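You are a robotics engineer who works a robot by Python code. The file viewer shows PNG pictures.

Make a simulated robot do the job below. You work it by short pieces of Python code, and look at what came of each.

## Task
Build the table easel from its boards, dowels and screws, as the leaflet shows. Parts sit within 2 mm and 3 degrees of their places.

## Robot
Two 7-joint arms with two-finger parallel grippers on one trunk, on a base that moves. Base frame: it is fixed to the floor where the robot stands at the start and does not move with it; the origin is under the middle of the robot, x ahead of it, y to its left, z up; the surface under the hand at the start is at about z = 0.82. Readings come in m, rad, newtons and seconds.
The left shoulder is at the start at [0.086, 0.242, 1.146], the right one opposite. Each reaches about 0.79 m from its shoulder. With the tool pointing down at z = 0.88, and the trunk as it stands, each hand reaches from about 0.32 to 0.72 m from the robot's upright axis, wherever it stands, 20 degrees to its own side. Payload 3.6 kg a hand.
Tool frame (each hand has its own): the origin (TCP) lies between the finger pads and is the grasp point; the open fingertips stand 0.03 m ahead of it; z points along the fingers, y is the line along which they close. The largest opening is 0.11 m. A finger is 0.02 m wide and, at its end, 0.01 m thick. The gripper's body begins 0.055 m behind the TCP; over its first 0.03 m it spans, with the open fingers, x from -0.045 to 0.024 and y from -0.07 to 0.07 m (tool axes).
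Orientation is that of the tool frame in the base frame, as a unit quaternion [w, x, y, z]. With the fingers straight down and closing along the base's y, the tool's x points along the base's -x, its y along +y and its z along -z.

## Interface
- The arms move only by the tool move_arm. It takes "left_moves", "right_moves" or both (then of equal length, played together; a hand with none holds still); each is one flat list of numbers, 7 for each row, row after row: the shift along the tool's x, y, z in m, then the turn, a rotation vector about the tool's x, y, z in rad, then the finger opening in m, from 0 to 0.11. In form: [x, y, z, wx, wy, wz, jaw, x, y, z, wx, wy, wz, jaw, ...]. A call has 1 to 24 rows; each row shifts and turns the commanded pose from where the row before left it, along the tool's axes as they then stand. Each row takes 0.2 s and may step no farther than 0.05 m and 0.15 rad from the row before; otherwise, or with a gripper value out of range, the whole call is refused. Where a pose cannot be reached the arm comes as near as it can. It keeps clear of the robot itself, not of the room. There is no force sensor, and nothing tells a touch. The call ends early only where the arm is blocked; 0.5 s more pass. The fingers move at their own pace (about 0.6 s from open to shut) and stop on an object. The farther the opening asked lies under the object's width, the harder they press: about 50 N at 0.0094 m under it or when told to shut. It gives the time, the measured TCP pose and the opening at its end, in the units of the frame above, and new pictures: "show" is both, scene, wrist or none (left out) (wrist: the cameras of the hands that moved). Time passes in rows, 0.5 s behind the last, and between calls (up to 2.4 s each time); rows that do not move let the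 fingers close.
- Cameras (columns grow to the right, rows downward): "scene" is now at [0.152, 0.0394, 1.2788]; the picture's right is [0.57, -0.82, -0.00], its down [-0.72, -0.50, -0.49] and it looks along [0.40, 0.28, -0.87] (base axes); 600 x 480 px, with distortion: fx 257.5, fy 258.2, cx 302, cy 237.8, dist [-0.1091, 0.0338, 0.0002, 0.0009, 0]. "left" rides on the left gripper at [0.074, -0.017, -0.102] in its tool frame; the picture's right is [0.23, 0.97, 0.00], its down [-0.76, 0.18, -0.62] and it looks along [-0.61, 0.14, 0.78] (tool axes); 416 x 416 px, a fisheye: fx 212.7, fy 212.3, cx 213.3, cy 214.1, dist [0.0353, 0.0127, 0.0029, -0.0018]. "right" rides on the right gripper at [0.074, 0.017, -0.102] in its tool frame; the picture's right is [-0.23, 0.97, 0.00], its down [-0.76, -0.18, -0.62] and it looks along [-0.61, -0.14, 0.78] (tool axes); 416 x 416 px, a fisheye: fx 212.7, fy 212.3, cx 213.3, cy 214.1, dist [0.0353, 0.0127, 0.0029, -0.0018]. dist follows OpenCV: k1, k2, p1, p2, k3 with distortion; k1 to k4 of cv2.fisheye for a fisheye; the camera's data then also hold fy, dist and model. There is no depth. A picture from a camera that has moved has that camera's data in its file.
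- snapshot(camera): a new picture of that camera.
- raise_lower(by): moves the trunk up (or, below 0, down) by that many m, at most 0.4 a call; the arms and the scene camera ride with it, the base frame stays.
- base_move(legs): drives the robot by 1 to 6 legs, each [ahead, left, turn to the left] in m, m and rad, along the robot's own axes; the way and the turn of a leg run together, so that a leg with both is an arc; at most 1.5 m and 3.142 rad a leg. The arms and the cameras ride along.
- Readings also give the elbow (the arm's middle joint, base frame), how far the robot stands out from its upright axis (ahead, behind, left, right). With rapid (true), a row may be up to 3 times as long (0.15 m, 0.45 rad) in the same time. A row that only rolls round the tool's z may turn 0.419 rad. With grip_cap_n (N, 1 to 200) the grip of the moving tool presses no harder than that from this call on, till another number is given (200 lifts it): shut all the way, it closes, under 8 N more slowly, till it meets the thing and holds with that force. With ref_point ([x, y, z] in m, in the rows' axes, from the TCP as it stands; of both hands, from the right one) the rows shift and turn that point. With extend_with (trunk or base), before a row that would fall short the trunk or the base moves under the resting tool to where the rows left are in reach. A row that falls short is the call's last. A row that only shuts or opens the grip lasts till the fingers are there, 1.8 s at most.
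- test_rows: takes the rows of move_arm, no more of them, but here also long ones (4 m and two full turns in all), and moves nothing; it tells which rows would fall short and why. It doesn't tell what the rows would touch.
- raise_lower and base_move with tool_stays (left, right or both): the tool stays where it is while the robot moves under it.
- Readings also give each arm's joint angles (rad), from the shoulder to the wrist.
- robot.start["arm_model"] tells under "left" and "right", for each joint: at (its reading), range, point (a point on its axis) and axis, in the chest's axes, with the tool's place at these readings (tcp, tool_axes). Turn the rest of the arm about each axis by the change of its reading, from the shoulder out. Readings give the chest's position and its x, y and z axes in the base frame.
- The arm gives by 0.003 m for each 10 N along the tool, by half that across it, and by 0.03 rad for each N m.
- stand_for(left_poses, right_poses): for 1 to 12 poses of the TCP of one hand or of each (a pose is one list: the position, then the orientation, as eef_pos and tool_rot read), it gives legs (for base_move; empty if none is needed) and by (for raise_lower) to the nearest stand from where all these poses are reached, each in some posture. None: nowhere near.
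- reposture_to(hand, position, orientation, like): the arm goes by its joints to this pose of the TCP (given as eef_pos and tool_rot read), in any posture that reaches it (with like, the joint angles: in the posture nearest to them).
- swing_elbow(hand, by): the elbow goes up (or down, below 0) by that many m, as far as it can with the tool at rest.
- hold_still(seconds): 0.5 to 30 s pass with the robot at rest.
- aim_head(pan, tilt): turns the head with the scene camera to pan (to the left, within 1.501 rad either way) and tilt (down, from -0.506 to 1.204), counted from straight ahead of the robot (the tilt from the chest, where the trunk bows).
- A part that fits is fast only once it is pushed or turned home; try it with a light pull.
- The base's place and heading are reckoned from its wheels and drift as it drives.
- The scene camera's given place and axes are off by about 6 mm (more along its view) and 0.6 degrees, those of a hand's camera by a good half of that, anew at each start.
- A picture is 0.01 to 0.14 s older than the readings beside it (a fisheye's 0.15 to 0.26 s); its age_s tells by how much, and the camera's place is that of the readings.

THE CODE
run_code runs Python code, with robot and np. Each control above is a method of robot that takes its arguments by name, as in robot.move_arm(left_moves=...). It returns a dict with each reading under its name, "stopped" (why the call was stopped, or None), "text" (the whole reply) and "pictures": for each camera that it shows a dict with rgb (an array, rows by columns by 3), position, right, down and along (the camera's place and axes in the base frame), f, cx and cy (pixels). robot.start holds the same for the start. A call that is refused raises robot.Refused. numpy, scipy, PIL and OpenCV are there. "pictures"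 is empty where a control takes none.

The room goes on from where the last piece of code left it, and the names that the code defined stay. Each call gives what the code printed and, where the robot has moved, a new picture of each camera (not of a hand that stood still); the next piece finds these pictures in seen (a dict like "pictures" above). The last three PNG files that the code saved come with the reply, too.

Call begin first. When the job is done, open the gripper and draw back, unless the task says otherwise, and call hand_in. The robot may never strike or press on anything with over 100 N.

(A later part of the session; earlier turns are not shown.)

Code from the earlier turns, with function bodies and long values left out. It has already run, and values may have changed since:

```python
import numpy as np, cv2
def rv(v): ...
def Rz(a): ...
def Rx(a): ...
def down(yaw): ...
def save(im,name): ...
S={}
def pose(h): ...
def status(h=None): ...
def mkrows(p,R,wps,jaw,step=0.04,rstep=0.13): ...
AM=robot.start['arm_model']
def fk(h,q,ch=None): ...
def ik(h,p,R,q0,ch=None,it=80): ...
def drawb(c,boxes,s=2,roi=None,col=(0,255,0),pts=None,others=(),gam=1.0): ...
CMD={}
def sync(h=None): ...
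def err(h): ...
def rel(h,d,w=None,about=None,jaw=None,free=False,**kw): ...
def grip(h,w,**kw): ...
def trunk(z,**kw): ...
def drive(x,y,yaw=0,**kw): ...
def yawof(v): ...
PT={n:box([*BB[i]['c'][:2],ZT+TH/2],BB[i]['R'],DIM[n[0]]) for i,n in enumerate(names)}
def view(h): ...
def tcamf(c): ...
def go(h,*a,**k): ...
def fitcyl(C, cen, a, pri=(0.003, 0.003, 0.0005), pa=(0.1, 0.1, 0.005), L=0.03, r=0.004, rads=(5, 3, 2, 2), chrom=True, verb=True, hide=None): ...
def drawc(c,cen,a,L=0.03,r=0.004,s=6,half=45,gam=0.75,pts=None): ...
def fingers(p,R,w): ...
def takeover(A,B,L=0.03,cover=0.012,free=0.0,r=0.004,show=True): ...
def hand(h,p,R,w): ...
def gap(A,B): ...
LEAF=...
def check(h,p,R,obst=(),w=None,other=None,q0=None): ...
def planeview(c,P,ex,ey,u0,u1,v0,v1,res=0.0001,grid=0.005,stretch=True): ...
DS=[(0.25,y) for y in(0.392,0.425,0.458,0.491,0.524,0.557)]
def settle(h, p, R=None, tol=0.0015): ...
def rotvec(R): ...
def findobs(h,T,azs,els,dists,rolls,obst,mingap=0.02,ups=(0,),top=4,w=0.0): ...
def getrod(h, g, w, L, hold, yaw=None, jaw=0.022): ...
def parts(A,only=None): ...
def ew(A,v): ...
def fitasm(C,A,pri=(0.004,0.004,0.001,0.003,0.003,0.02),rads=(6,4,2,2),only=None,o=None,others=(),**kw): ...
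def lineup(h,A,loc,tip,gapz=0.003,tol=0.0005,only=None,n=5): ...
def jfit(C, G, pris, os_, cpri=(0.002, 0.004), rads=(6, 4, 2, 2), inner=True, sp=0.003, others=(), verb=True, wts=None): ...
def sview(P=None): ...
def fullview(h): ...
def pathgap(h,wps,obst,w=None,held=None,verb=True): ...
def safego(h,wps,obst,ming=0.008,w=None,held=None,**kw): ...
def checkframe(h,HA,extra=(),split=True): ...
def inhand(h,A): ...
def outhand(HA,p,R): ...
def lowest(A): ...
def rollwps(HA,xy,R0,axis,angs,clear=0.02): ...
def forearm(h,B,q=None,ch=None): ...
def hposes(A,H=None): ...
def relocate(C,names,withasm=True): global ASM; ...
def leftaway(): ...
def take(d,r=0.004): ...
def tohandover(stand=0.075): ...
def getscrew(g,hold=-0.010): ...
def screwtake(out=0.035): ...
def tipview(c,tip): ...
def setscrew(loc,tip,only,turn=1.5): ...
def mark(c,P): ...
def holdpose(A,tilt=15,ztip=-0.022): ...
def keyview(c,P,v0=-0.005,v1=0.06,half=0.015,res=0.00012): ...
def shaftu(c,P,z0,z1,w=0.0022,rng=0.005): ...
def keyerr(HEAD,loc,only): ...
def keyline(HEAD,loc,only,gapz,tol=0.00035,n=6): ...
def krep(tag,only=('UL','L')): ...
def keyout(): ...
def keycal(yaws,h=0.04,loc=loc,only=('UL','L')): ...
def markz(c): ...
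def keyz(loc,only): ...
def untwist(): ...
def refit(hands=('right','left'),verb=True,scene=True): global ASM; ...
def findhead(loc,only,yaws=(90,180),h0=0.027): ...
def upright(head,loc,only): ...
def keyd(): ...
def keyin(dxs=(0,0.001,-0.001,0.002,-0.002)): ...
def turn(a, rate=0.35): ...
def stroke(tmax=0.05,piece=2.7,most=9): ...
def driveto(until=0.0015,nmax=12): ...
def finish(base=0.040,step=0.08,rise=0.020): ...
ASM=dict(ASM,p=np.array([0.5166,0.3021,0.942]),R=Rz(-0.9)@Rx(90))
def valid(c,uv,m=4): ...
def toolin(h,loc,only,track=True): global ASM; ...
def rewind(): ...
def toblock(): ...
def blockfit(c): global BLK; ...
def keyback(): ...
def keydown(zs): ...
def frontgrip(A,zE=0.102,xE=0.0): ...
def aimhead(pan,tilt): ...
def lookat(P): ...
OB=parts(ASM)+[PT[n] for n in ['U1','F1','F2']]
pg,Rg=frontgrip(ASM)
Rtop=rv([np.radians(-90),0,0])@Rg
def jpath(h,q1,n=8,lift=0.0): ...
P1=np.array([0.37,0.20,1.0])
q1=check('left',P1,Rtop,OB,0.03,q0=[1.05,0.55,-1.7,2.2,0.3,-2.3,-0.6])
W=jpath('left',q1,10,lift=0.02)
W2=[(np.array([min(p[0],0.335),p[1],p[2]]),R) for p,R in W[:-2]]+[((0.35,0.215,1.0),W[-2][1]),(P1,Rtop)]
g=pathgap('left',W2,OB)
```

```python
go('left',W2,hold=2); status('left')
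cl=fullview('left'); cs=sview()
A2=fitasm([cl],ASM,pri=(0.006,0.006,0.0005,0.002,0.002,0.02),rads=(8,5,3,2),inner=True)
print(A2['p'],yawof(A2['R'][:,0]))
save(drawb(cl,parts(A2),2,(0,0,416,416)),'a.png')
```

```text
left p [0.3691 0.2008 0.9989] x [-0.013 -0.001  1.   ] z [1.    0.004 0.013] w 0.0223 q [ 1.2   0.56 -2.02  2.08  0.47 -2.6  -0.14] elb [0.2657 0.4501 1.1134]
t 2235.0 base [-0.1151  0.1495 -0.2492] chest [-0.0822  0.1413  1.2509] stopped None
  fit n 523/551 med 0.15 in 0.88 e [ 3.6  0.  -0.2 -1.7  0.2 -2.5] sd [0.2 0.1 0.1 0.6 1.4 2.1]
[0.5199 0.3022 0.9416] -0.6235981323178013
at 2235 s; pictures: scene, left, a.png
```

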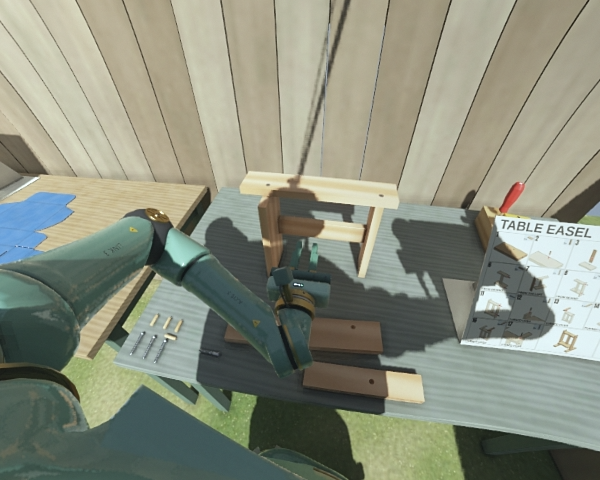

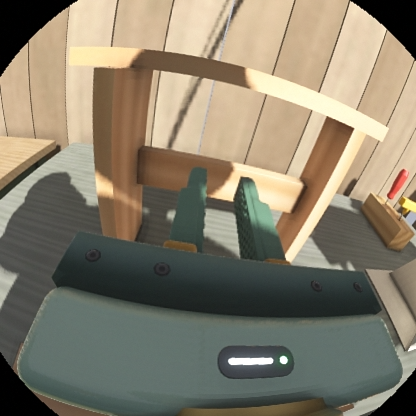

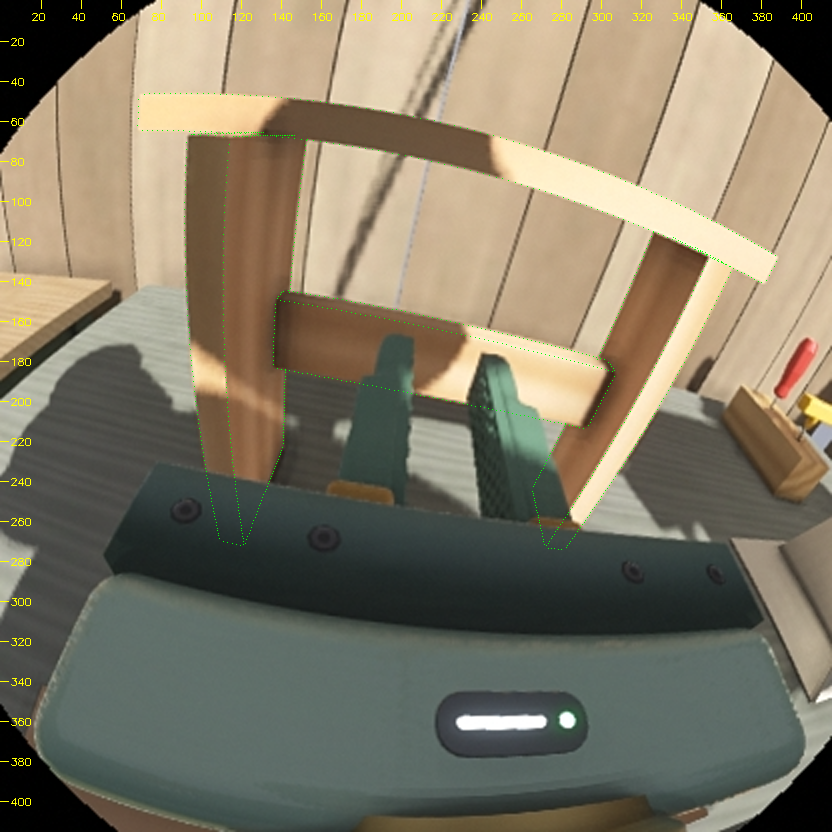

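```python
ASM=dict(A2,p=np.r_[A2['p'][:2],0.942],R=Rz(yawof(A2['R'][:,0]))@Rx(90))
pg,Rg=frontgrip(ASM); OB=parts(ASM)+[PT[n] for n in ['U1','F1','F2']]
W=[((0.385,pg[1],0.975),rv([np.radians(45),0,0])@Rtop,0.075),((0.41,pg[1],0.945),Rg),(pg-Rg[:,2]*0.06,Rg)]
safego('left',W,OB,ming=0.01,w=0.075,hold=2); status('left')
cl=fullview('left')
A2=fitasm([cl],ASM,pri=(0.004,0.004,0.001,0.002,0.002,0.01),rads=(6,4,2,2),inner=True)
print(A2['p'],yawof(A2['R'][:,0]))
save(drawb(cl,parts(A2),2,(0,0,416,416)),'a.png')
pg,Rg=frontgrip(A2)
HA=dict(p=(A2['p']-pg)@Rg,R=Rg.T@A2['R'],has=A2['has'])
WR=rollwps(HA,pg[:2],Rg,Rg[:,2],np.arange(0,-181,-15),0.005)
rr,_=mkrows(*CMD['left'],[(pg,Rg)]+WR,0.075,0.2,0.6); print(len(rr))
print(robot.test_rows(left_moves=[float(x) for x in sum(rr,[])])['text'])
q=np.array(S['left_joint angles'])
for p,R in WR:
    q,e=ik('left',p,R,q); B=parts(outhand(HA,p,R)); print(p.round(3),q.round(2),'%.4f'%e,'forearm %.3f'%forearm('left',B,q),'loose %.3f'%gap(B,[PT[n] for n in ['U1','F1','F2']]+LEAF))
```

```text
path: parts 0.025 other hand 0.315 table 0.064 arm 0.036 ik 0.0003 [ 1.53  0.26 -2.53  1.68  0.7  -2.23 -1.36]
left p [0.462  0.2009 0.9418] x [-0.011 -1.    -0.003] z [ 1.    -0.011 -0.002] w 0.0743 q [ 1.35  0.44 -2.24  1.69  0.38 -2.14 -1.68] elb [0.2901 0.4123 1.1397]
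t 2239.2 base [-0.1151  0.1495 -0.2492] chest [-0.0822  0.1412  1.251 ] stopped None
  fit n 198/198 med 0.07 in 0.99 e [ 0.1 -0.5  1.  -1.9 -0.5  8.1] sd [0.1 0.3 0.1 1.  1.6 2.9]
[0.5191 0.3017 0.9428] -0.1617186940172663
14
every row is in reach
[0.519 0.2   0.947] [ 1.44  0.38 -2.31  1.49  0.36 -1.89 -1.71] 0.0001 forearm 0.056 loose 0.131
[0.519 0.2   0.972] [ 1.45  0.44 -2.22  1.57  0.32 -1.89 -1.54] 0.0000 forearm 0.057 loose 0.128
[0.519 0.2   0.986] [ 1.43  0.49 -2.14  1.62  0.28 -1.87 -1.37] 0.0000 forearm 0.065 loose 0.125
[0.519 0.2   0.99 ] [ 1.39  0.52 -2.06  1.63  0.23 -1.85 -1.17] 0.0000 forearm 0.079 loose 0.122
[0.519 0.2   0.982] [ 1.33  0.53 -1.99  1.6   0.16 -1.82 -0.96] 0.0000 forearm 0.089 loose 0.119
[0.519 0.2   0.964] [ 1.25  0.52 -1.93  1.55  0.08 -1.78 -0.73] 0.0000 forearm 0.089 loose 0.116
[0.519 0.2   0.989] [ 1.24  0.57 -1.84  1.62  0.06 -1.77 -0.56] 0.0000 forearm 0.089 loose 0.116
[0.519 0.2   1.019] [ 1.23  0.61 -1.74  1.71  0.06 -1.76 -0.41] 0.0000 forearm 0.089 loose 0.132
[0.519 0.2   1.037] [ 1.2   0.64 -1.65  1.75  0.05 -1.74 -0.24] 0.0000 forearm 0.089 loose 0.129
[0.519 0.2   1.04 ] [ 1.15  0.64 -1.57  1.76  0.01 -1.71 -0.04] 0.0000 forearm 0.089 loose 0.125
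[0.519 0.2   1.028] [ 1.08  0.63 -1.51  1.73 -0.06 -1.67  0.19] 0.0000 forearm 0.089 loose 0.121
[0.519 0.2   1.002] [ 0.99  0.6  -1.46  1.66 -0.15 -1.61  0.45] 0.0000 forearm 0.089 loose 0.118
[0.519 0.2   0.965] [ 0.91  0.56 -1.43  1.55 -0.27 -1.54  0.74] 0.0000 forearm 0.089 loose 0.115
at 2239 s; pictures: scene, left, a.png
```

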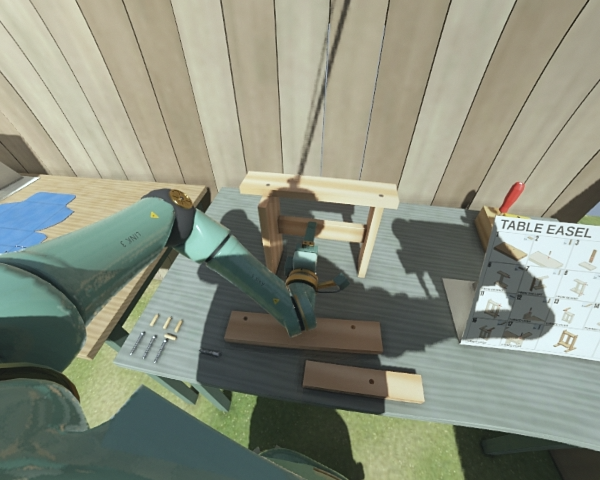

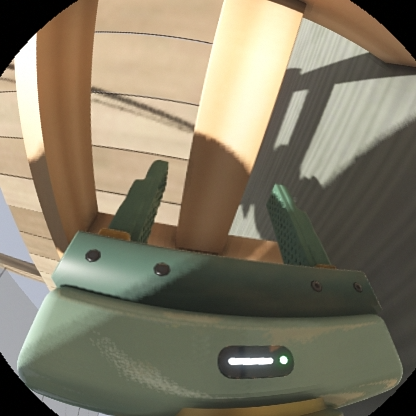

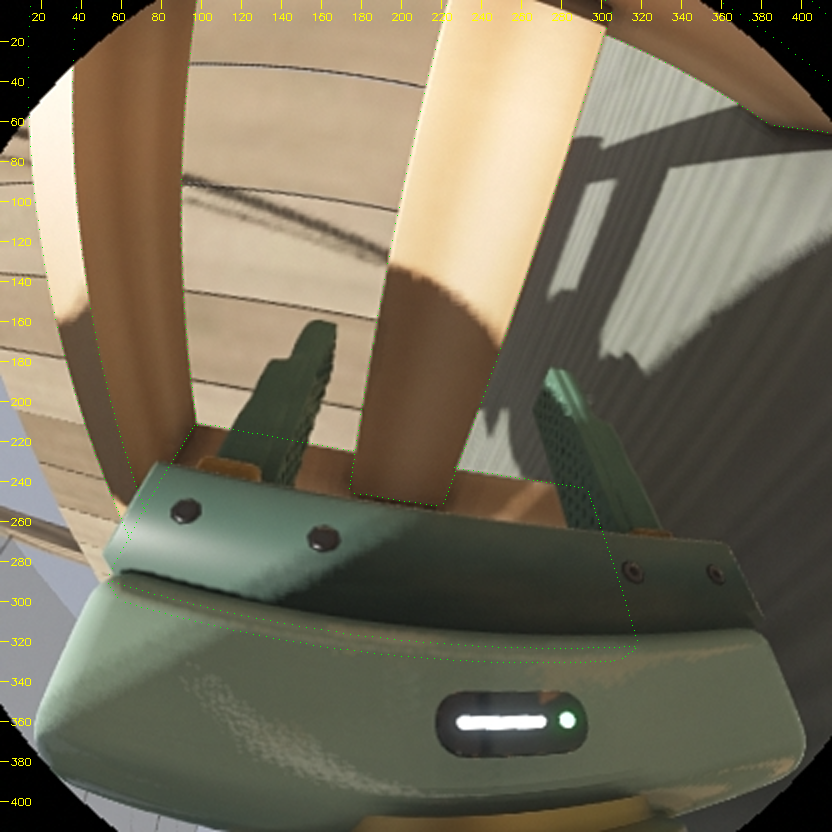

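```python
ASM=dict(ASM,p=np.r_[A2['p'][:2],0.942],R=Rz(-0.4)@Rx(90))
pg,Rg=frontgrip(ASM); pg=pg+[0,0,0.0004]
go('left',[(pg,Rg)],step=0.02,hold=2); settle('left',pg,Rg,tol=0.001)
print(grip('left',0.0), err('left'))
HA=inhand('left',ASM)
rel('left',(0,0,0.007),step=0.004,hold=3); print(err('left'),S['left_width'])
A2=checkframe('left',HA)
```

```text
0.0497 (array([-0.0005,  0.0004, -0.0002]), array([-0.0012, -0.0036,  0.0023]))
(array([-0.0007, -0.0006, -0.0001]), array([-0.0045,  0.001 ,  0.0046])) 0.0497
  jfit v0g0:96/0.08 v1g0:472/0.15
  frame turned [ 2. -2.  2.] moved [-0.3 -0.   1.3]
  parts {'L': array([ 2., -2.,  2.]), 'M': array([1., 3., 8.]), 'T': array([-2., -1., -1.]), 'UL': array([-2.,  2.,  4.])}
at 2246 s; pictures: scene, left, b.png
```

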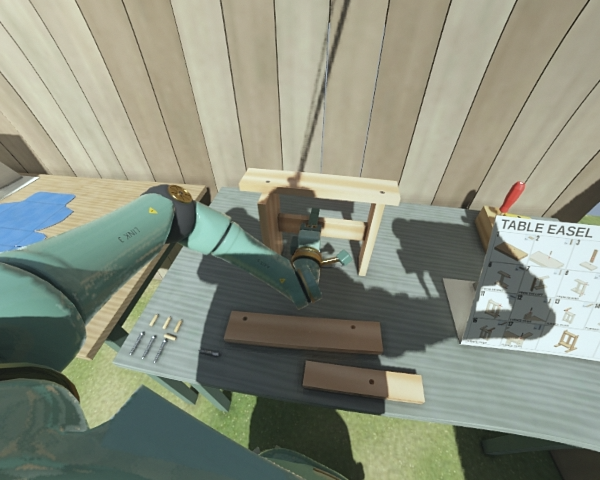

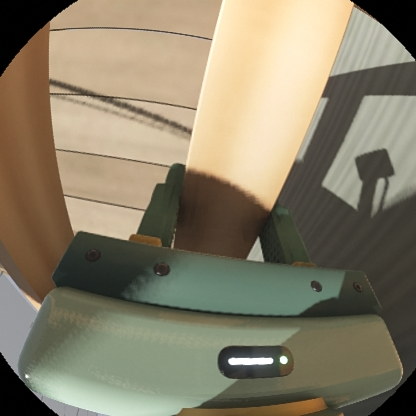

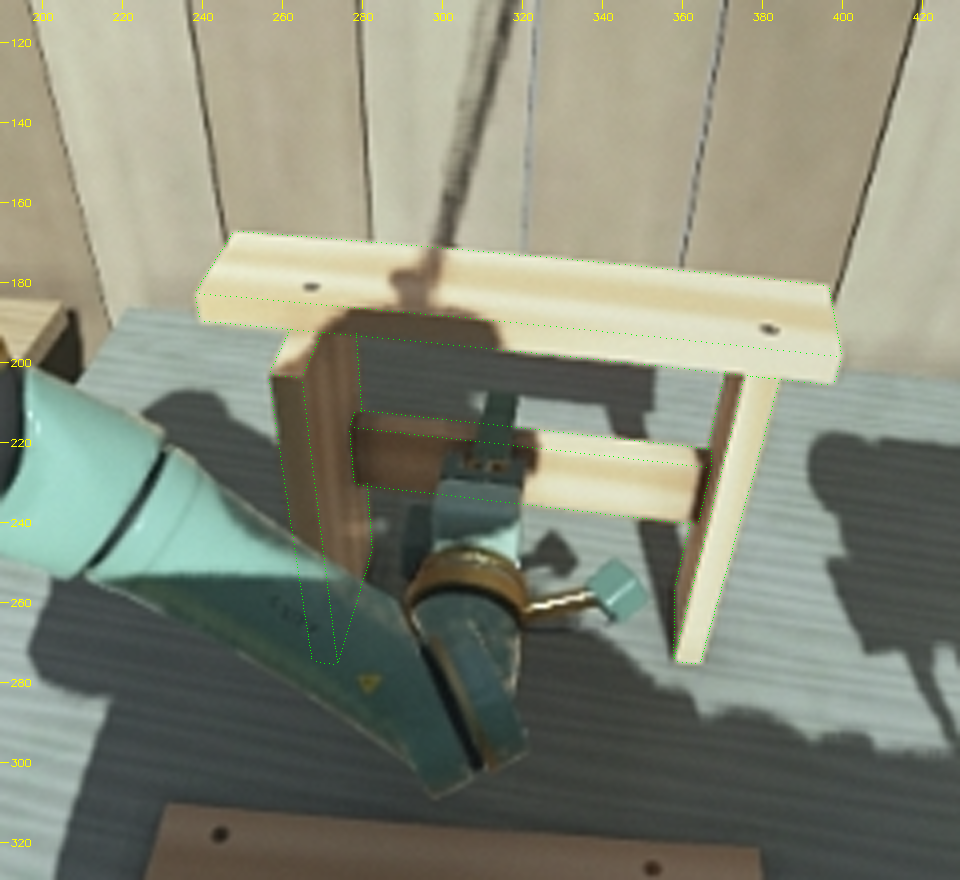

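```python
R0f=CMD['left'][1].copy(); xy=CMD['left'][0][:2].copy(); axf=np.r_[R0f[:2,2],0]
WR=rollwps(HA,xy,R0f,axf,np.arange(-5,-91,-5),0.012)
go('left',WR,step=0.02,rstep=0.09,hold=2,free=False); print(err('left'),S['left_width'])
A2=checkframe('left',HA)
```

```text
(array([-0.0004, -0.0009, -0.0003]), array([ 0.0036,  0.0009, -0.0031])) 0.0497
  jfit v0g0:96/0.07 v1g0:417/0.13
  frame turned [3. 3. 3.] moved [-0.1  0.2  1.3]
  parts {'L': array([ 3., -6., -0.]), 'M': array([3., 6., 5.]), 'T': array([ 0., -4., -0.]), 'UL': array([ 1., -3.,  1.])}
at 2251 s; pictures: scene, left, b.png
```

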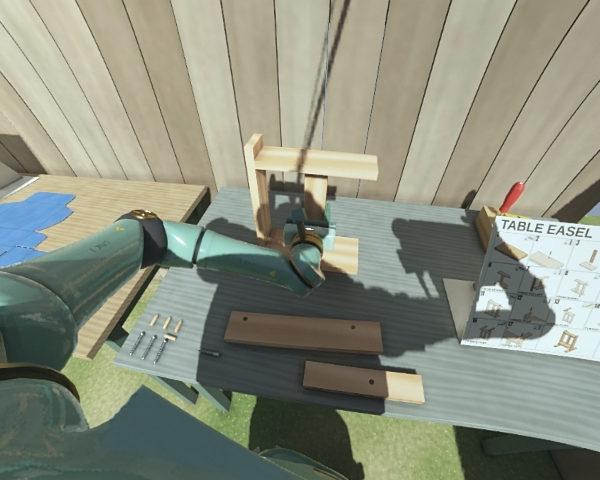

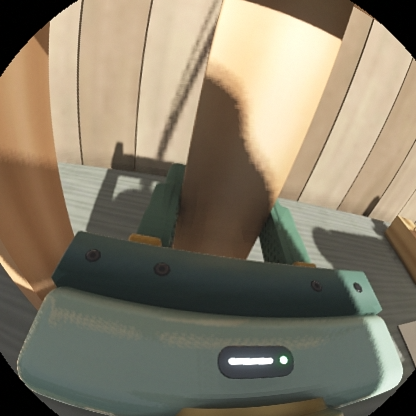

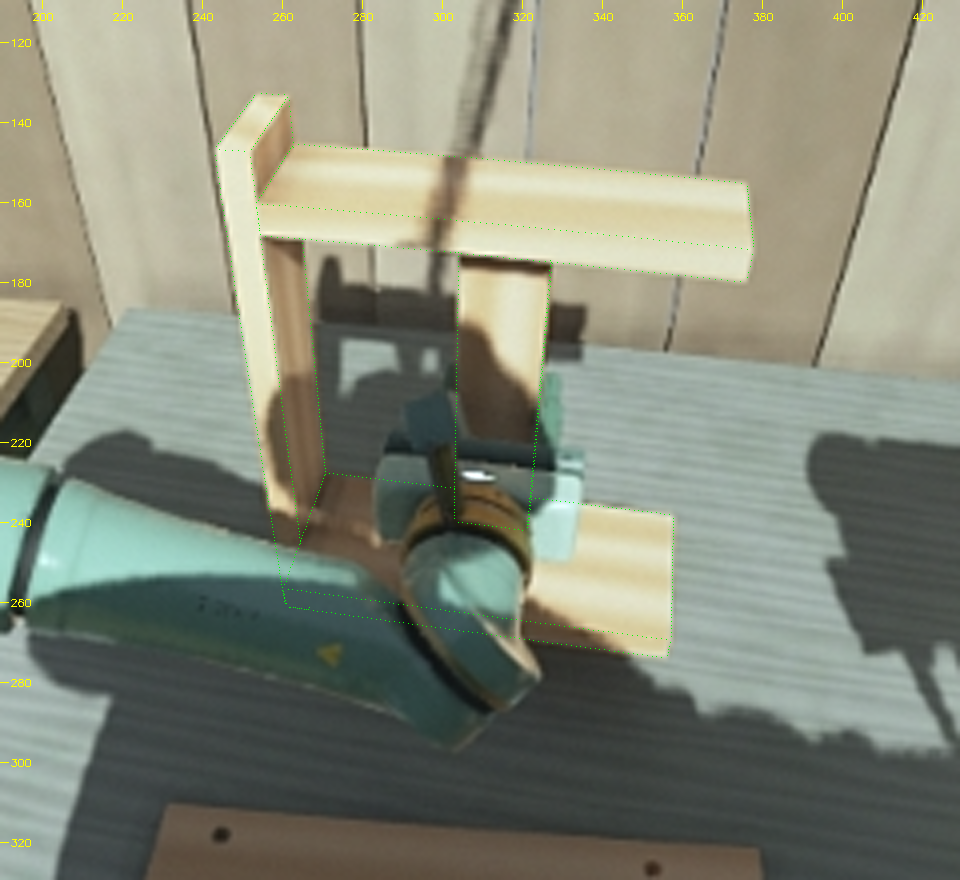

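```python
WR=rollwps(HA,xy,R0f,axf,np.arange(-95,-181,-5),0.012)
go('left',WR,step=0.02,rstep=0.09,hold=2,free=False); print(err('left'),S['left_width'])
A2=checkframe('left',HA); print(lowest(A2),A2['R'])
```

```text
(array([-0.0014, -0.0003, -0.0002]), array([0.0118, 0.0051, 0.0015])) 0.0497
  jfit v0g0:95/0.06 v1g0:487/0.14
  frame turned [ 3.  5. -2.] moved [-0.1 -1.3 -0.5]
  parts {'L': array([-0., -3., -2.]), 'M': array([0., 2., 2.]), 'T': array([ 1., -3., -1.]), 'UL': array([-3.,  5., -5.])}
0.8290866509620947 [[ 1.     -0.0061  0.0018]
 [-0.0017  0.0155  0.9999]
 [-0.0061 -0.9999  0.0155]]
at 2255 s; pictures: scene, left, b.png
```

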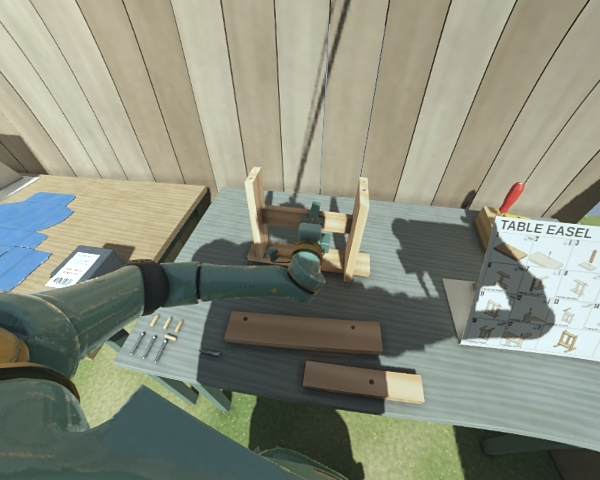

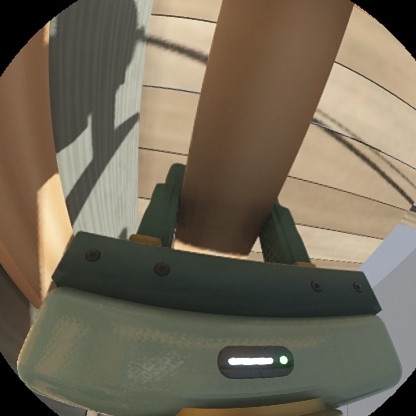

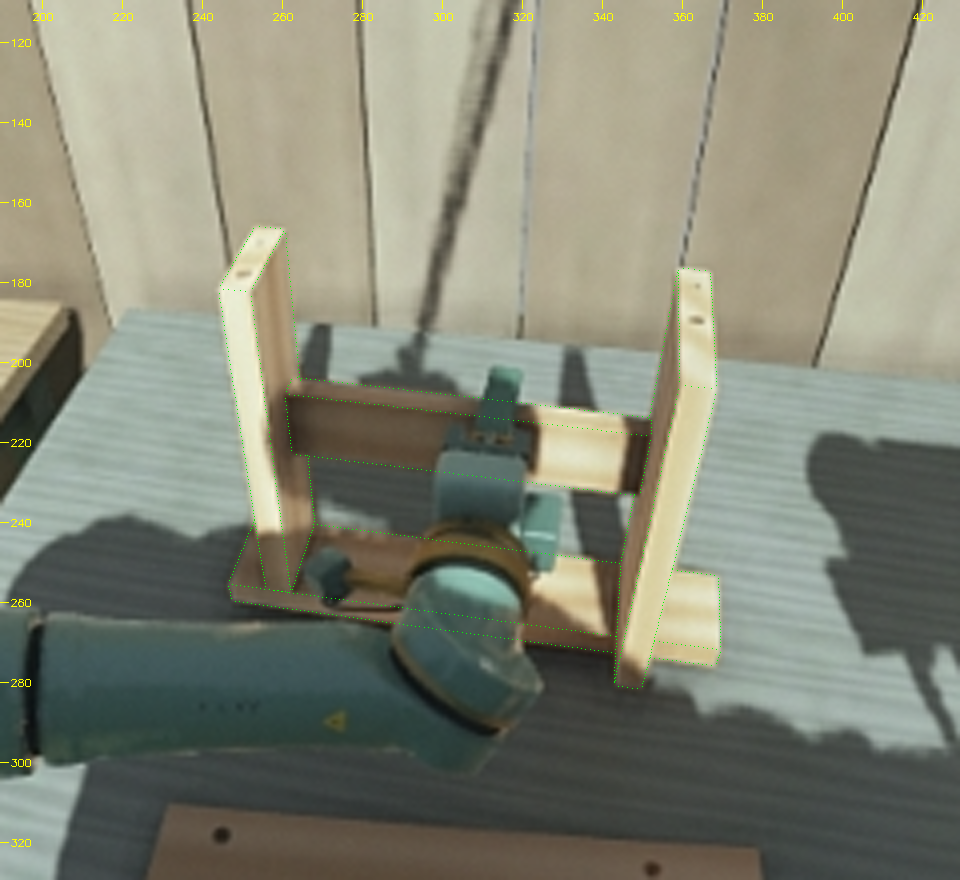

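```python
Rt=Rz(yawof(A2['R'][:,0]))@Rx(-90); w=rotvec(Rt@A2['R'].T); print(w)
rel('left',(0,0,0),w=w*0.9,hold=2)
A3=outhand(HA,*pose('left')); print(rotvec(Rt@A3['R'].T),lowest(A3),pose('left')[0])
rel('left',(0,0,0.964-CMD['left'][0][2]),step=0.004,hold=1)
log=[]
for i in range(7):
    rel('left',(0,0,-0.001),hold=1); e,w=err('left'); log.append('%.1f/%.1f'%((pose('left')[0][2]-0.96)*1e3,e[2]*1e3))
    if e[2]>0.0013: break
print(log,(w*1e3).round(0))
A2=checkframe('left',HA); print(lowest(A2),A2['R'],A2['p'])
```

```text
[-0.0155 -0.0061  0.    ]
[0.0073 0.0043 0.0011] 0.8303037253359639 [0.5167 0.2001 0.9715]
['1.9/-1.1', '0.6/-1.4', '2.0/1.0', '0.6/0.6', '0.4/1.4'] [11.  5. -3.]
  jfit v0g0:95/0.06 v1g0:501/0.14
  frame turned [4. 3. 2.] moved [-1.3 -1.4  0.4]
  parts {'L': array([ 0., -3.,  3.]), 'M': array([0., 2., 7.]), 'T': array([ 1., -5., -0.]), 'UL': array([-1.,  4., -3.])}
0.8207550903311193 [[ 1.      0.001   0.0025]
 [-0.0025  0.002   1.    ]
 [ 0.001  -1.      0.002 ]] [0.5169 0.0975 0.9609]
at 2260 s; pictures: scene, left, b.png
```

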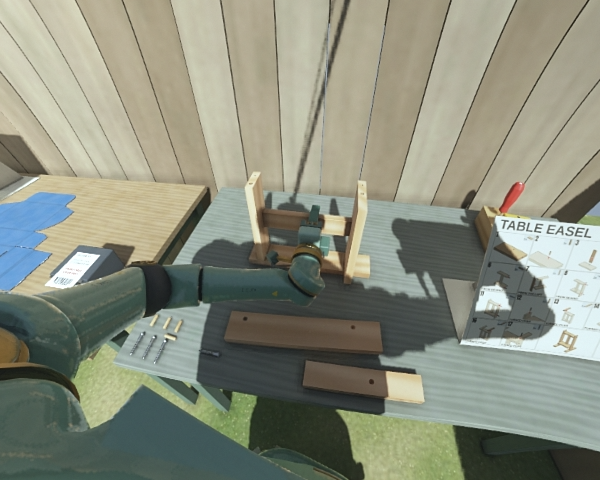

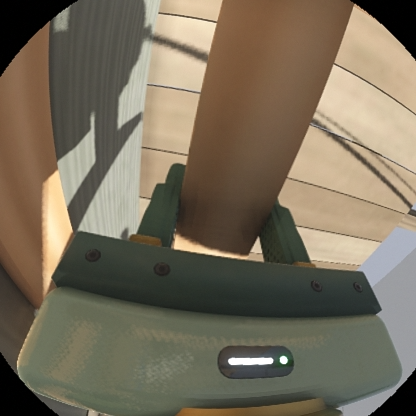

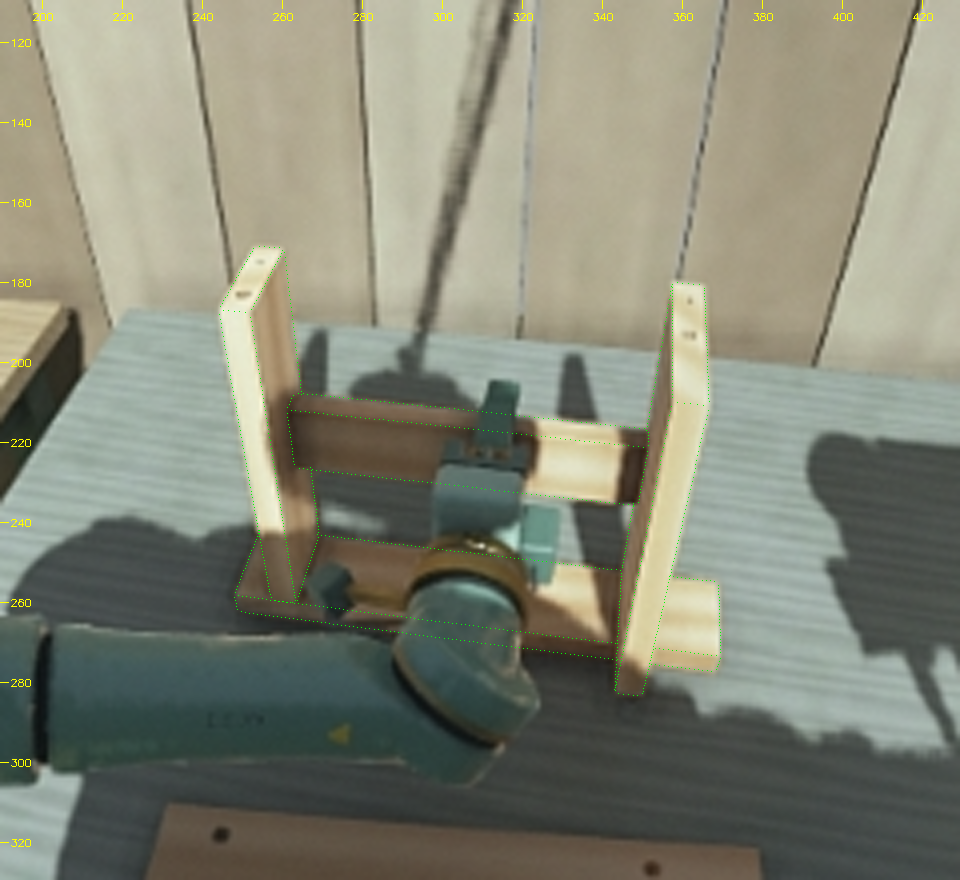

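```python
rel('left',(0,0,0.0007),hold=0)
grip('left',0.075); sync('left')
ASM=dict(A2,p=np.r_[A2['p'][:2],0.960],R=Rz(yawof(A2['R'][:,0]))@Rx(-90))
rel('left',(-0.07,0,0),step=0.02,hold=0); rel('left',(-0.08,0,0.02),step=0.03,hold=2,free=True)
cl=fullview('left'); cs=sview()
G,C,cov=jfit([cl,cs],[[b] for b in parts(ASM)],[(0.002,0.002,0.001,0.02,0.02,0.02)]*4,[b['c'] for b in parts(ASM)],rads=(5,3,2,2))
for n,g,b in zip(ASM['has'],G,parts(ASM)): print(n,((g[0]['c']-b['c'])@ASM['R']*1e3).round(1),(rotvec(ASM['R'].T@g[0]['R'])*1e3).round(0))
save(drawb(C[0],[g[0] for g in G],2,(0,0,416,416)),'a.png'); status('left')
```

```text
jfit v0g0:26/0.07 v0g1:128/0.08 v0g2:137/0.16 v0g3:199/0.14 v1g0:178/0.11 v1g1:129/0.14 v1g2:151/0.11 v1g3:139/0.16
L [ 0.4 -0.1 -0.4] [ 2. -3.  4.]
M [ 0.9  0.1 -0. ] [ 1.  3. 17.]
T [-0.6 -0.  -0.4] [-3. -3. 13.]
UL [ 0.1 -0.3 -0.2] [-0.  6. -2.]
left p [0.3692 0.201  0.9783] x [ 0.008  1.    -0.014] z [ 1.    -0.008  0.002] w 0.0749 q [ 0.52  0.6  -1.28  2.04 -0.41 -1.86  0.61] elb [0.1537 0.4892 1.0055]
t 2264.2 base [-0.1151  0.1495 -0.2492] chest [-0.0801  0.14    1.2505] stopped None
at 2264 s; pictures: scene, left, a.png
```

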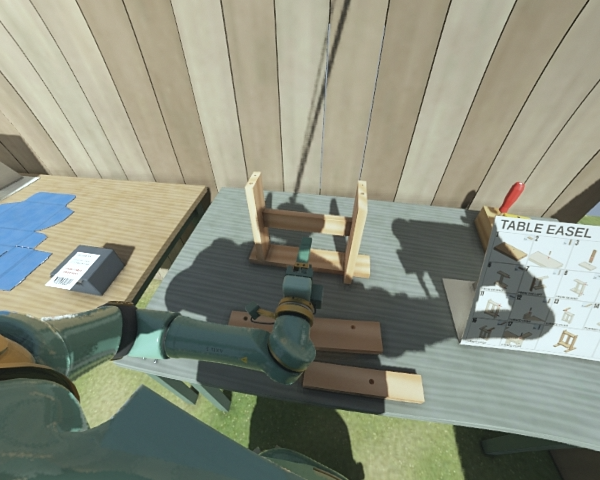

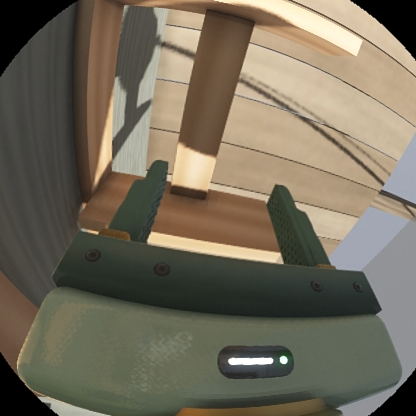

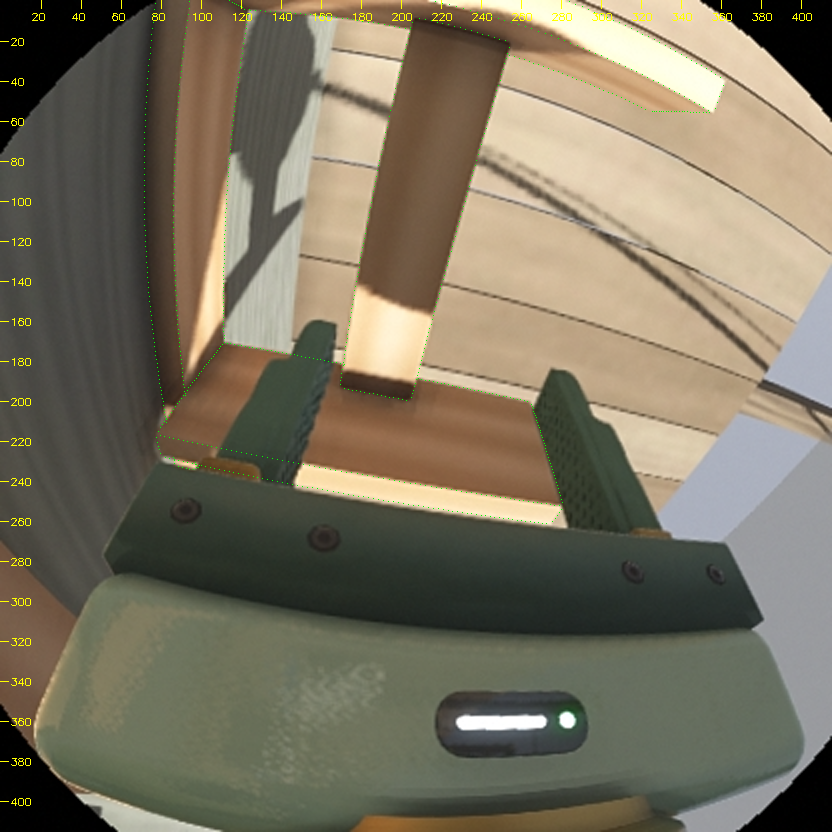

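```python
trunk(1.45); status('left')
OB=parts(ASM)+[PT[n] for n in ['U1','F1','F2']]
P1=np.array([0.26,0.40,1.15])
q1=check('left',P1,down(0),OB,0.022,q0=[1.2,1.0,-1.3,2.1,2.0,-1.8,1.9])
W=jpath('left',q1,10); W[-1]=(P1,down(0)); W[0]=(W[0][0],W[0][1],0.022)
safego('left',W,OB,ming=0.03,hold=1)
drive(0,0.22,10); status()
```

```text
left p [0.3699 0.1997 1.1785] x [ 0.005  1.    -0.012] z [ 1.    -0.005  0.003] w 0.0749 q [ 0.08  0.34 -0.74  1.95 -0.82 -1.25  0.14] elb [0.0314 0.4465 1.1535]
t 2267.2 base [-0.1151  0.1495 -0.2492] chest [-0.111   0.1481  1.4505] stopped None
 left q [ 0.98  1.35 -1.32  2.24  1.75 -1.66  1.65] err 0.0000 other hand 0.500 table 0.300 leaflet 0.548 arm 0.603 parts 0.208 arm 0.288
  path: parts 0.069 other hand 0.345 table 0.258 arm 0.235 ik 0.0444 [ 0.31 -0.37  0.63  2.18  0.69 -2.83  0.61]
left p [0.2431 0.5999 1.1507] x [-0.915 -0.404  0.003] z [-0.002 -0.002 -1.   ] w 0.0221 q [ 0.18  1.1  -0.35  2.25  1.87 -2.16  1.77] elb [-0.0101  0.7424  1.3068]
right p [ 0.3656 -0.0098  1.3395] x [-0.764 -0.645  0.003] z [-0.004 -0.001 -1.   ] w 0.0221 q [ 1.77  1.2  -1.48  2.26  2.54 -2.15  1.29] elb [ 0.2444 -0.2674  1.4792]
t 2275.7 base [0.0002 0.2233 0.1668] chest [0.0078 0.2202 1.4496] stopped None
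at 2276 s; pictures: scene, right, left
```

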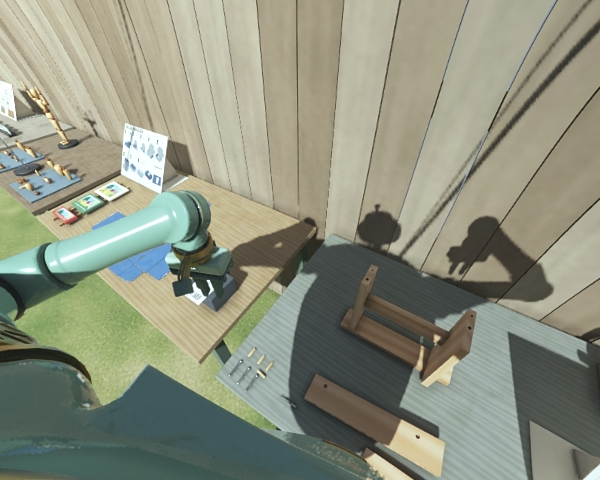

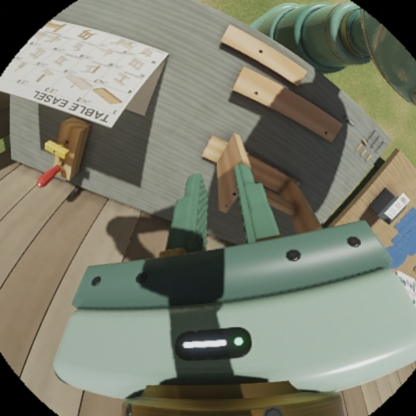

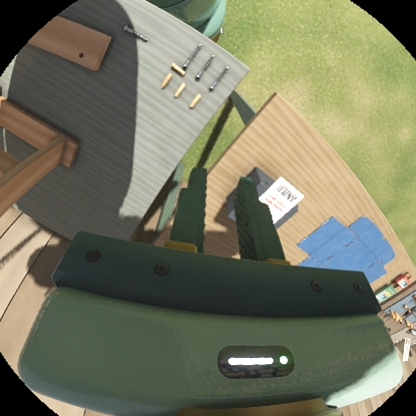

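```python
print(hposes('left')); print([n for n in PT])
LOOSE=['U1','F1','F2']
def loose(*ns): return [PT[n] for n in (ns or LOOSE)]
safego('left',[((0.33,0.42,1.17),down(-10))],parts(ASM)+loose())
cl=fullview('left'); relocate(cl,LOOSE)
safego('right',[((0.50,0.11,1.17),down(35))],parts(ASM)+loose(),hold=2)
cr=fullview('right'); cl=fullview('left')
A2=fitasm([cr],ASM,pri=(0.006,0.006,0.0005,0.002,0.002,0.02),rads=(10,6,3,2),inner=True); print(A2['p'],yawof(A2['R'][:,0]))
ims=[]
P=ew(A2,(-0.011,-0.122,0)); ims.append(planeview(cr,P,(1,0,0),(0,1,0),-0.04,0.04,-0.015,0.015))
save(np.vstack(ims),'a.png'); save(drawb(cr,parts(A2),2,(0,0,416,416)),'b.png'); status()
```

```text
(array([0.3848, 0.2881, 1.1996]), array([[-0.1174,  0.9861,  0.1174],
       [ 0.6973,  0.166 , -0.6973],
       [-0.7071,  0.    , -0.7071]]), array([[-0.9861, -0.1174, -0.1174],
       [-0.166 ,  0.6973,  0.6973],
       [ 0.    ,  0.7071, -0.7071]]))
['F1', 'F2', 'U1']
  path: parts 0.155 other hand 0.305 table 0.302 arm 0.270 ik 0.0000 [ 0.79  0.55 -0.94  2.07  2.07 -2.58  1.89]
  fit n 294/294 med 0.12 in 0.95 e [ 2.7 -0.2 -0.3  0.1 -0.1  0.2] sd [0.1 0.4 0.6 1.9 1.9 1.2]
  path: parts 0.058 other hand 0.224 table 0.320 arm 0.228 ik 0.0000 [ 1.34  0.65 -1.49  1.59  1.94 -1.82  1.07]
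  fit n 663/733 med 0.27 in 0.82 e [ 0.4  0.   0.7  2.8 -2.6  0.2] sd [0.1 0.1 0.4 1.  0.9 0.8]
[0.5173 0.0974 0.9604] -0.13213709905453175
left p [0.3269 0.4231 1.1711] x [-0.985  0.17   0.002] z [-0.003 -0.003 -1.   ] w 0.0221 q [ 0.85  0.59 -1.01  2.07  2.03 -2.46  1.84] elb [0.1698 0.6508 1.2799]
right p [0.4997 0.11   1.1706] x [-0.819 -0.574  0.001] z [-0.002  0.002 -1.   ] w 0.0221 q [ 1.34  0.65 -1.5   1.6   1.94 -1.8   1.07] elb [ 0.3466 -0.1351  1.3871]
t 2280.8 base [-0.0025  0.2236  0.1666] chest [0.0043 0.2216 1.4483] stopped None
at 2281 s; pictures: scene, right, left, a.png, b.png
```

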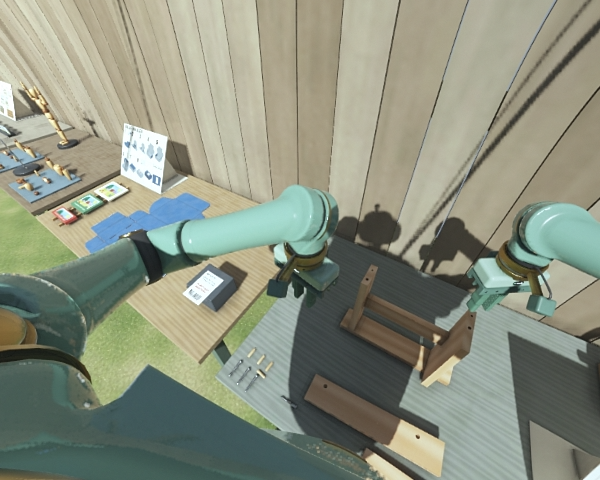

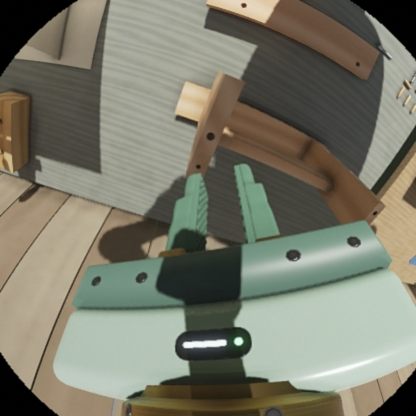

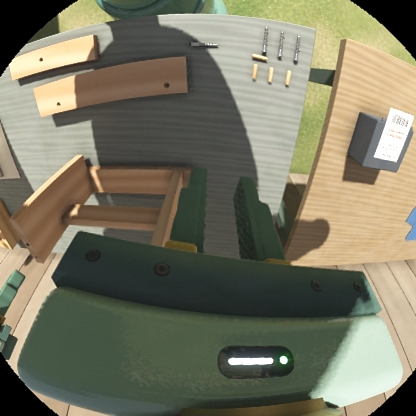

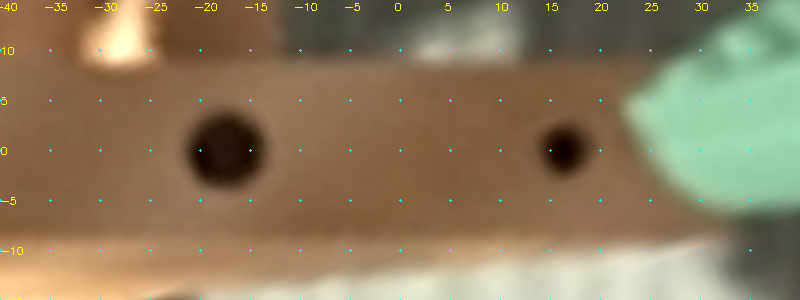

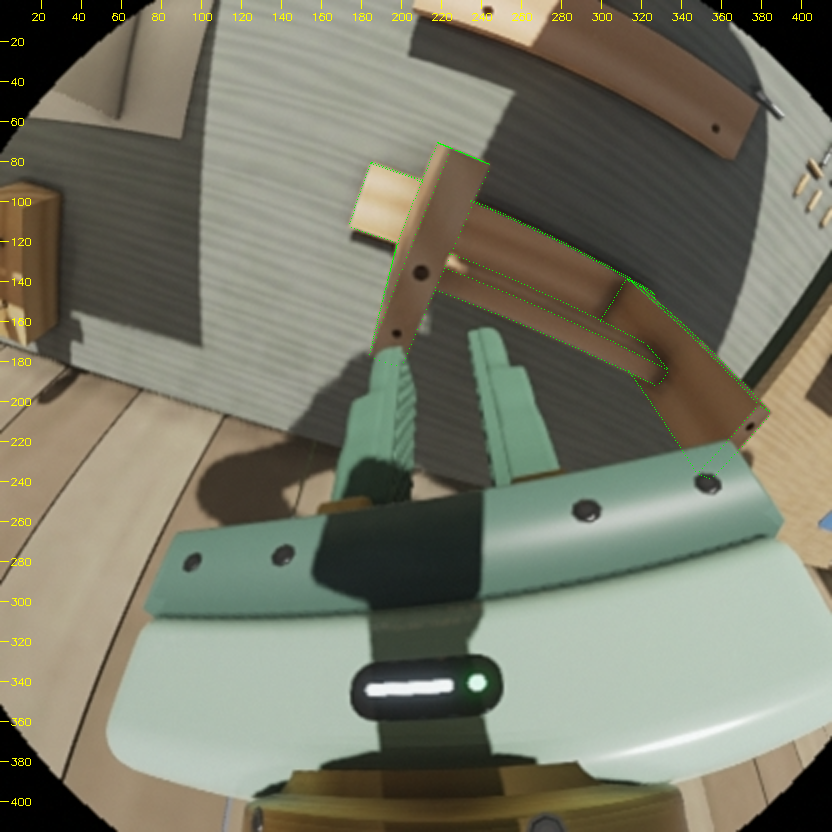

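```python
ASM=dict(ASM,p=np.r_[A2['p'][:2],0.960],R=Rz(yawof(A2['R'][:,0]))@Rx(-90))
rel('right',(-0.05,0,0.06),free=True)
safego('left',[((0.28,0.49,1.05),down(0))],parts(ASM)+loose())
im=getrod('left',DS[3],0,0.03,-0.015); save(im,'rod.png')
tohandover(); d,im=takeover('left','right'); save(im,'a.png'); status()
```

```text
path: parts 0.160 other hand 0.208 table 0.200 arm 0.233 ik 0.0000 [ 0.33  0.7  -0.75  2.04  1.48 -2.14  1.45]
 rod [0.2488 0.4902 0.824 ] -0.5 0.25
  cyl n 50 med 0.39 c [247.9 490.3 824.1] a [ 1. -0.  0.]
 picked; off by [ 0.6 -0.7  0.6] width 0.0061
  path: parts 0.134 other hand 0.088 table 0.059 arm 0.173 ik 0.0000 [ 0.5   0.21 -0.46  1.95  1.79 -2.07  0.04]
  cyl n 41 med 0.38 c [ 2.4  2.3 58.6] a [-0.002  0.028  1.   ]
 shift [ 2.4  1.9 25.6]
left p [0.3779 0.3073 1.2184] x [-0.115  0.693 -0.711] z [ 0.122 -0.701 -0.703] w 0.0061 q [ 0.5   0.23 -0.48  1.96  1.79 -2.03  0.03] elb [0.1371 0.5493 1.1923]
right p [0.3912 0.2356 1.2512] x [-0.986 -0.166  0.001] z [-0.119  0.697 -0.707] w 0.0236 q [ 1.19  0.77 -1.29  2.    1.96 -1.13  1.4 ] elb [ 0.3218 -0.1718  1.3619]
t 2297.2 base [-0.0025  0.2236  0.1666] chest [0.0043 0.2215 1.4489] stopped None
at 2297 s; pictures: scene, right, left, rod.png, a.png
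```

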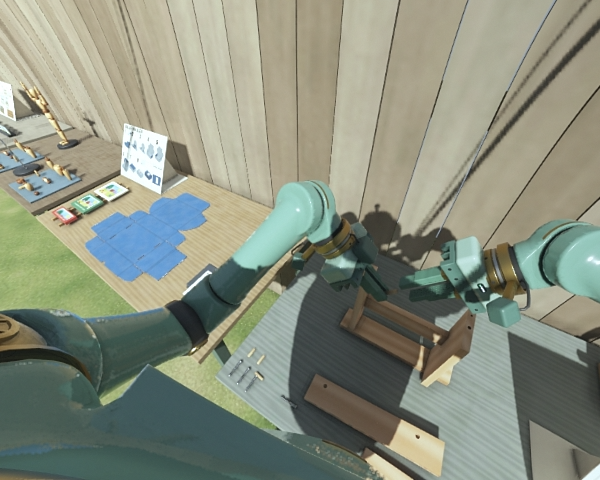

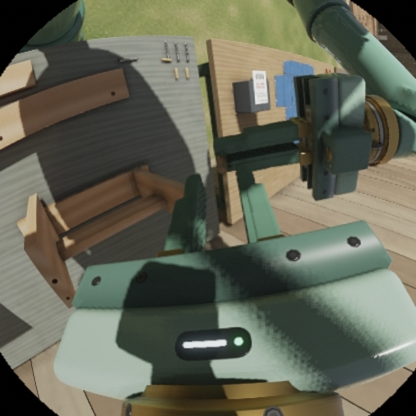

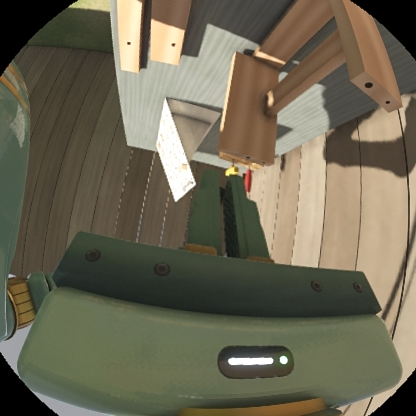

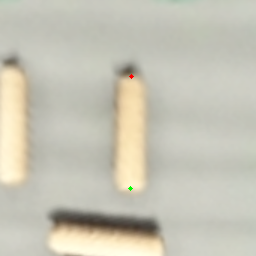

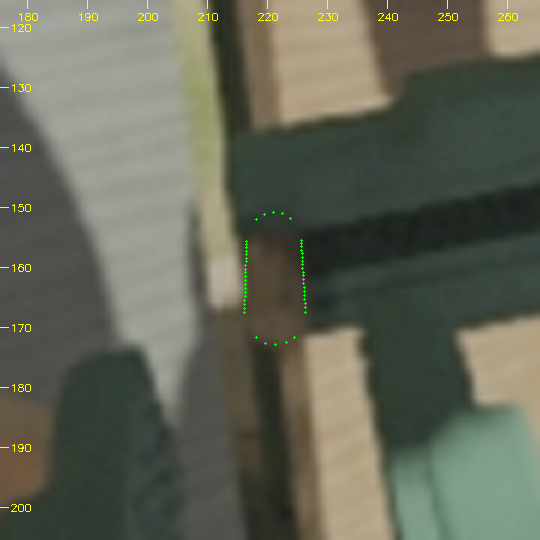

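```python
take(d)
def helddowel(h='right',L=0.03,c0=(0.0005,0,0.033),r=0.004,pz=0.002):
    c=view(h); ct=tcamf(c)
    dc,da=fitcyl(ct,c0,(0,0,1),pri=(0.0015,0.0003,pz),pa=(0.03,0.005,0.01),L=L,r=r,hide=fingers(np.zeros(3),np.eye(3),2*r),rads=(4,3,2))
    return dc+da*L/2,da,drawc(ct,dc,da,L,r)
leftaway()
loc=(-0.028,-0.122,0.2448); P=ew(ASM,loc)
print(P); Rr=down(50)
safego('right',[((0.43,0.29,1.21),Rr),(P+[0,0,0.047+0.03],Rr)],parts(ASM),step=0.03,hold=2)
tip,da,im=helddowel(); print(tip); save(im,'a.png'); status()
```

```text
taken 0.0061
  path: parts 0.166 other hand 0.046 table 0.270 arm 0.168 ik 0.0000 [ 0.53  0.68 -0.8   2.11  1.81 -2.42  1.77]
[0.4899 0.3423 1.082 ]
  path: parts 0.047 other hand 0.088 table 0.309 arm 0.111 ik 0.0000 [ 1.37 -0.08 -1.57  0.91  1.93 -1.76  0.84]
  cyl n 15 med 0.26 c [ 0.  -0.  33.3] a [-0.026 -0.001  1.   ]
[-0.0004 -0.      0.0483]
left p [0.2999 0.4701 1.1188] x [-1.     0.     0.003] z [-0.003 -0.004 -1.   ] w 0.0222 q [ 0.53  0.68 -0.8   2.12  1.81 -2.41  1.76] elb [0.0936 0.6667 1.2361]
right p [0.4897 0.3436 1.1589] x [-0.641 -0.768  0.001] z [ 0.001 -0.002 -1.   ] w 0.0061 q [ 1.38 -0.09 -1.57  0.92  1.94 -1.76  0.84] elb [0.3517 0.094  1.387 ]
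t 2309.7 base [-0.0025  0.2236  0.1666] chest [0.0038 0.2214 1.4501] stopped None
at 2310 s; pictures: scene, right, left, a.png
```

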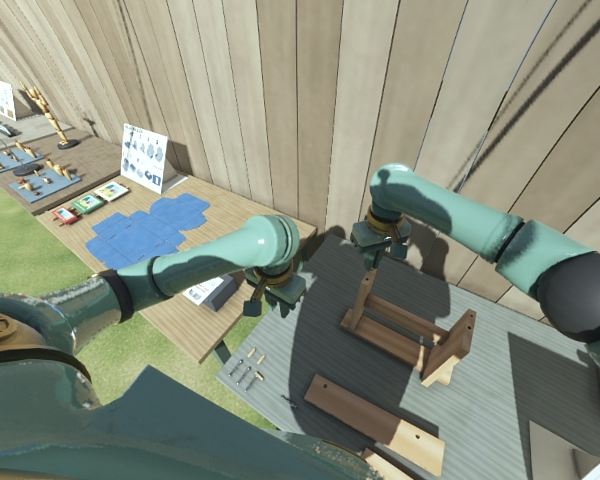

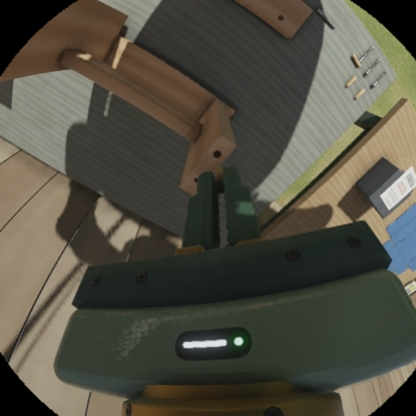

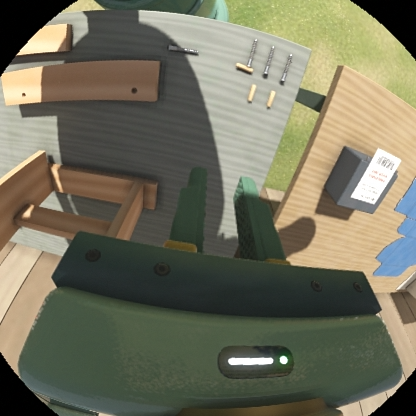

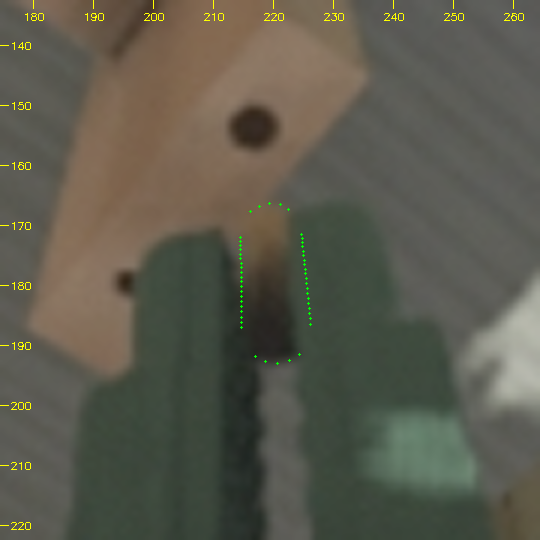

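```python
tip=np.array([0.0002,0,0.048])
d,A2,c=lineup('right',ASM,loc,tip,gapz=0.005,only=['T','M','UL'])
print(A2['p'])
r=findobs('left',P+[0,0,0.01],(-40,-55,-70),(10,20,30),(0.15,0.18),(0,),parts(ASM)+loose(),w=0.06)
print(r)
```

```text
hole from tip [ -0.3  -2.2 -28.4]
  hole from tip [-1.1  1.4 -4.7]
  hole from tip [-0.3 -0.4 -4.6]
  hole from tip [ 0.5 -0.2 -3.7]
[0.5148 0.097  0.9623]
[]
at 2312 s; pictures: scene, right
```

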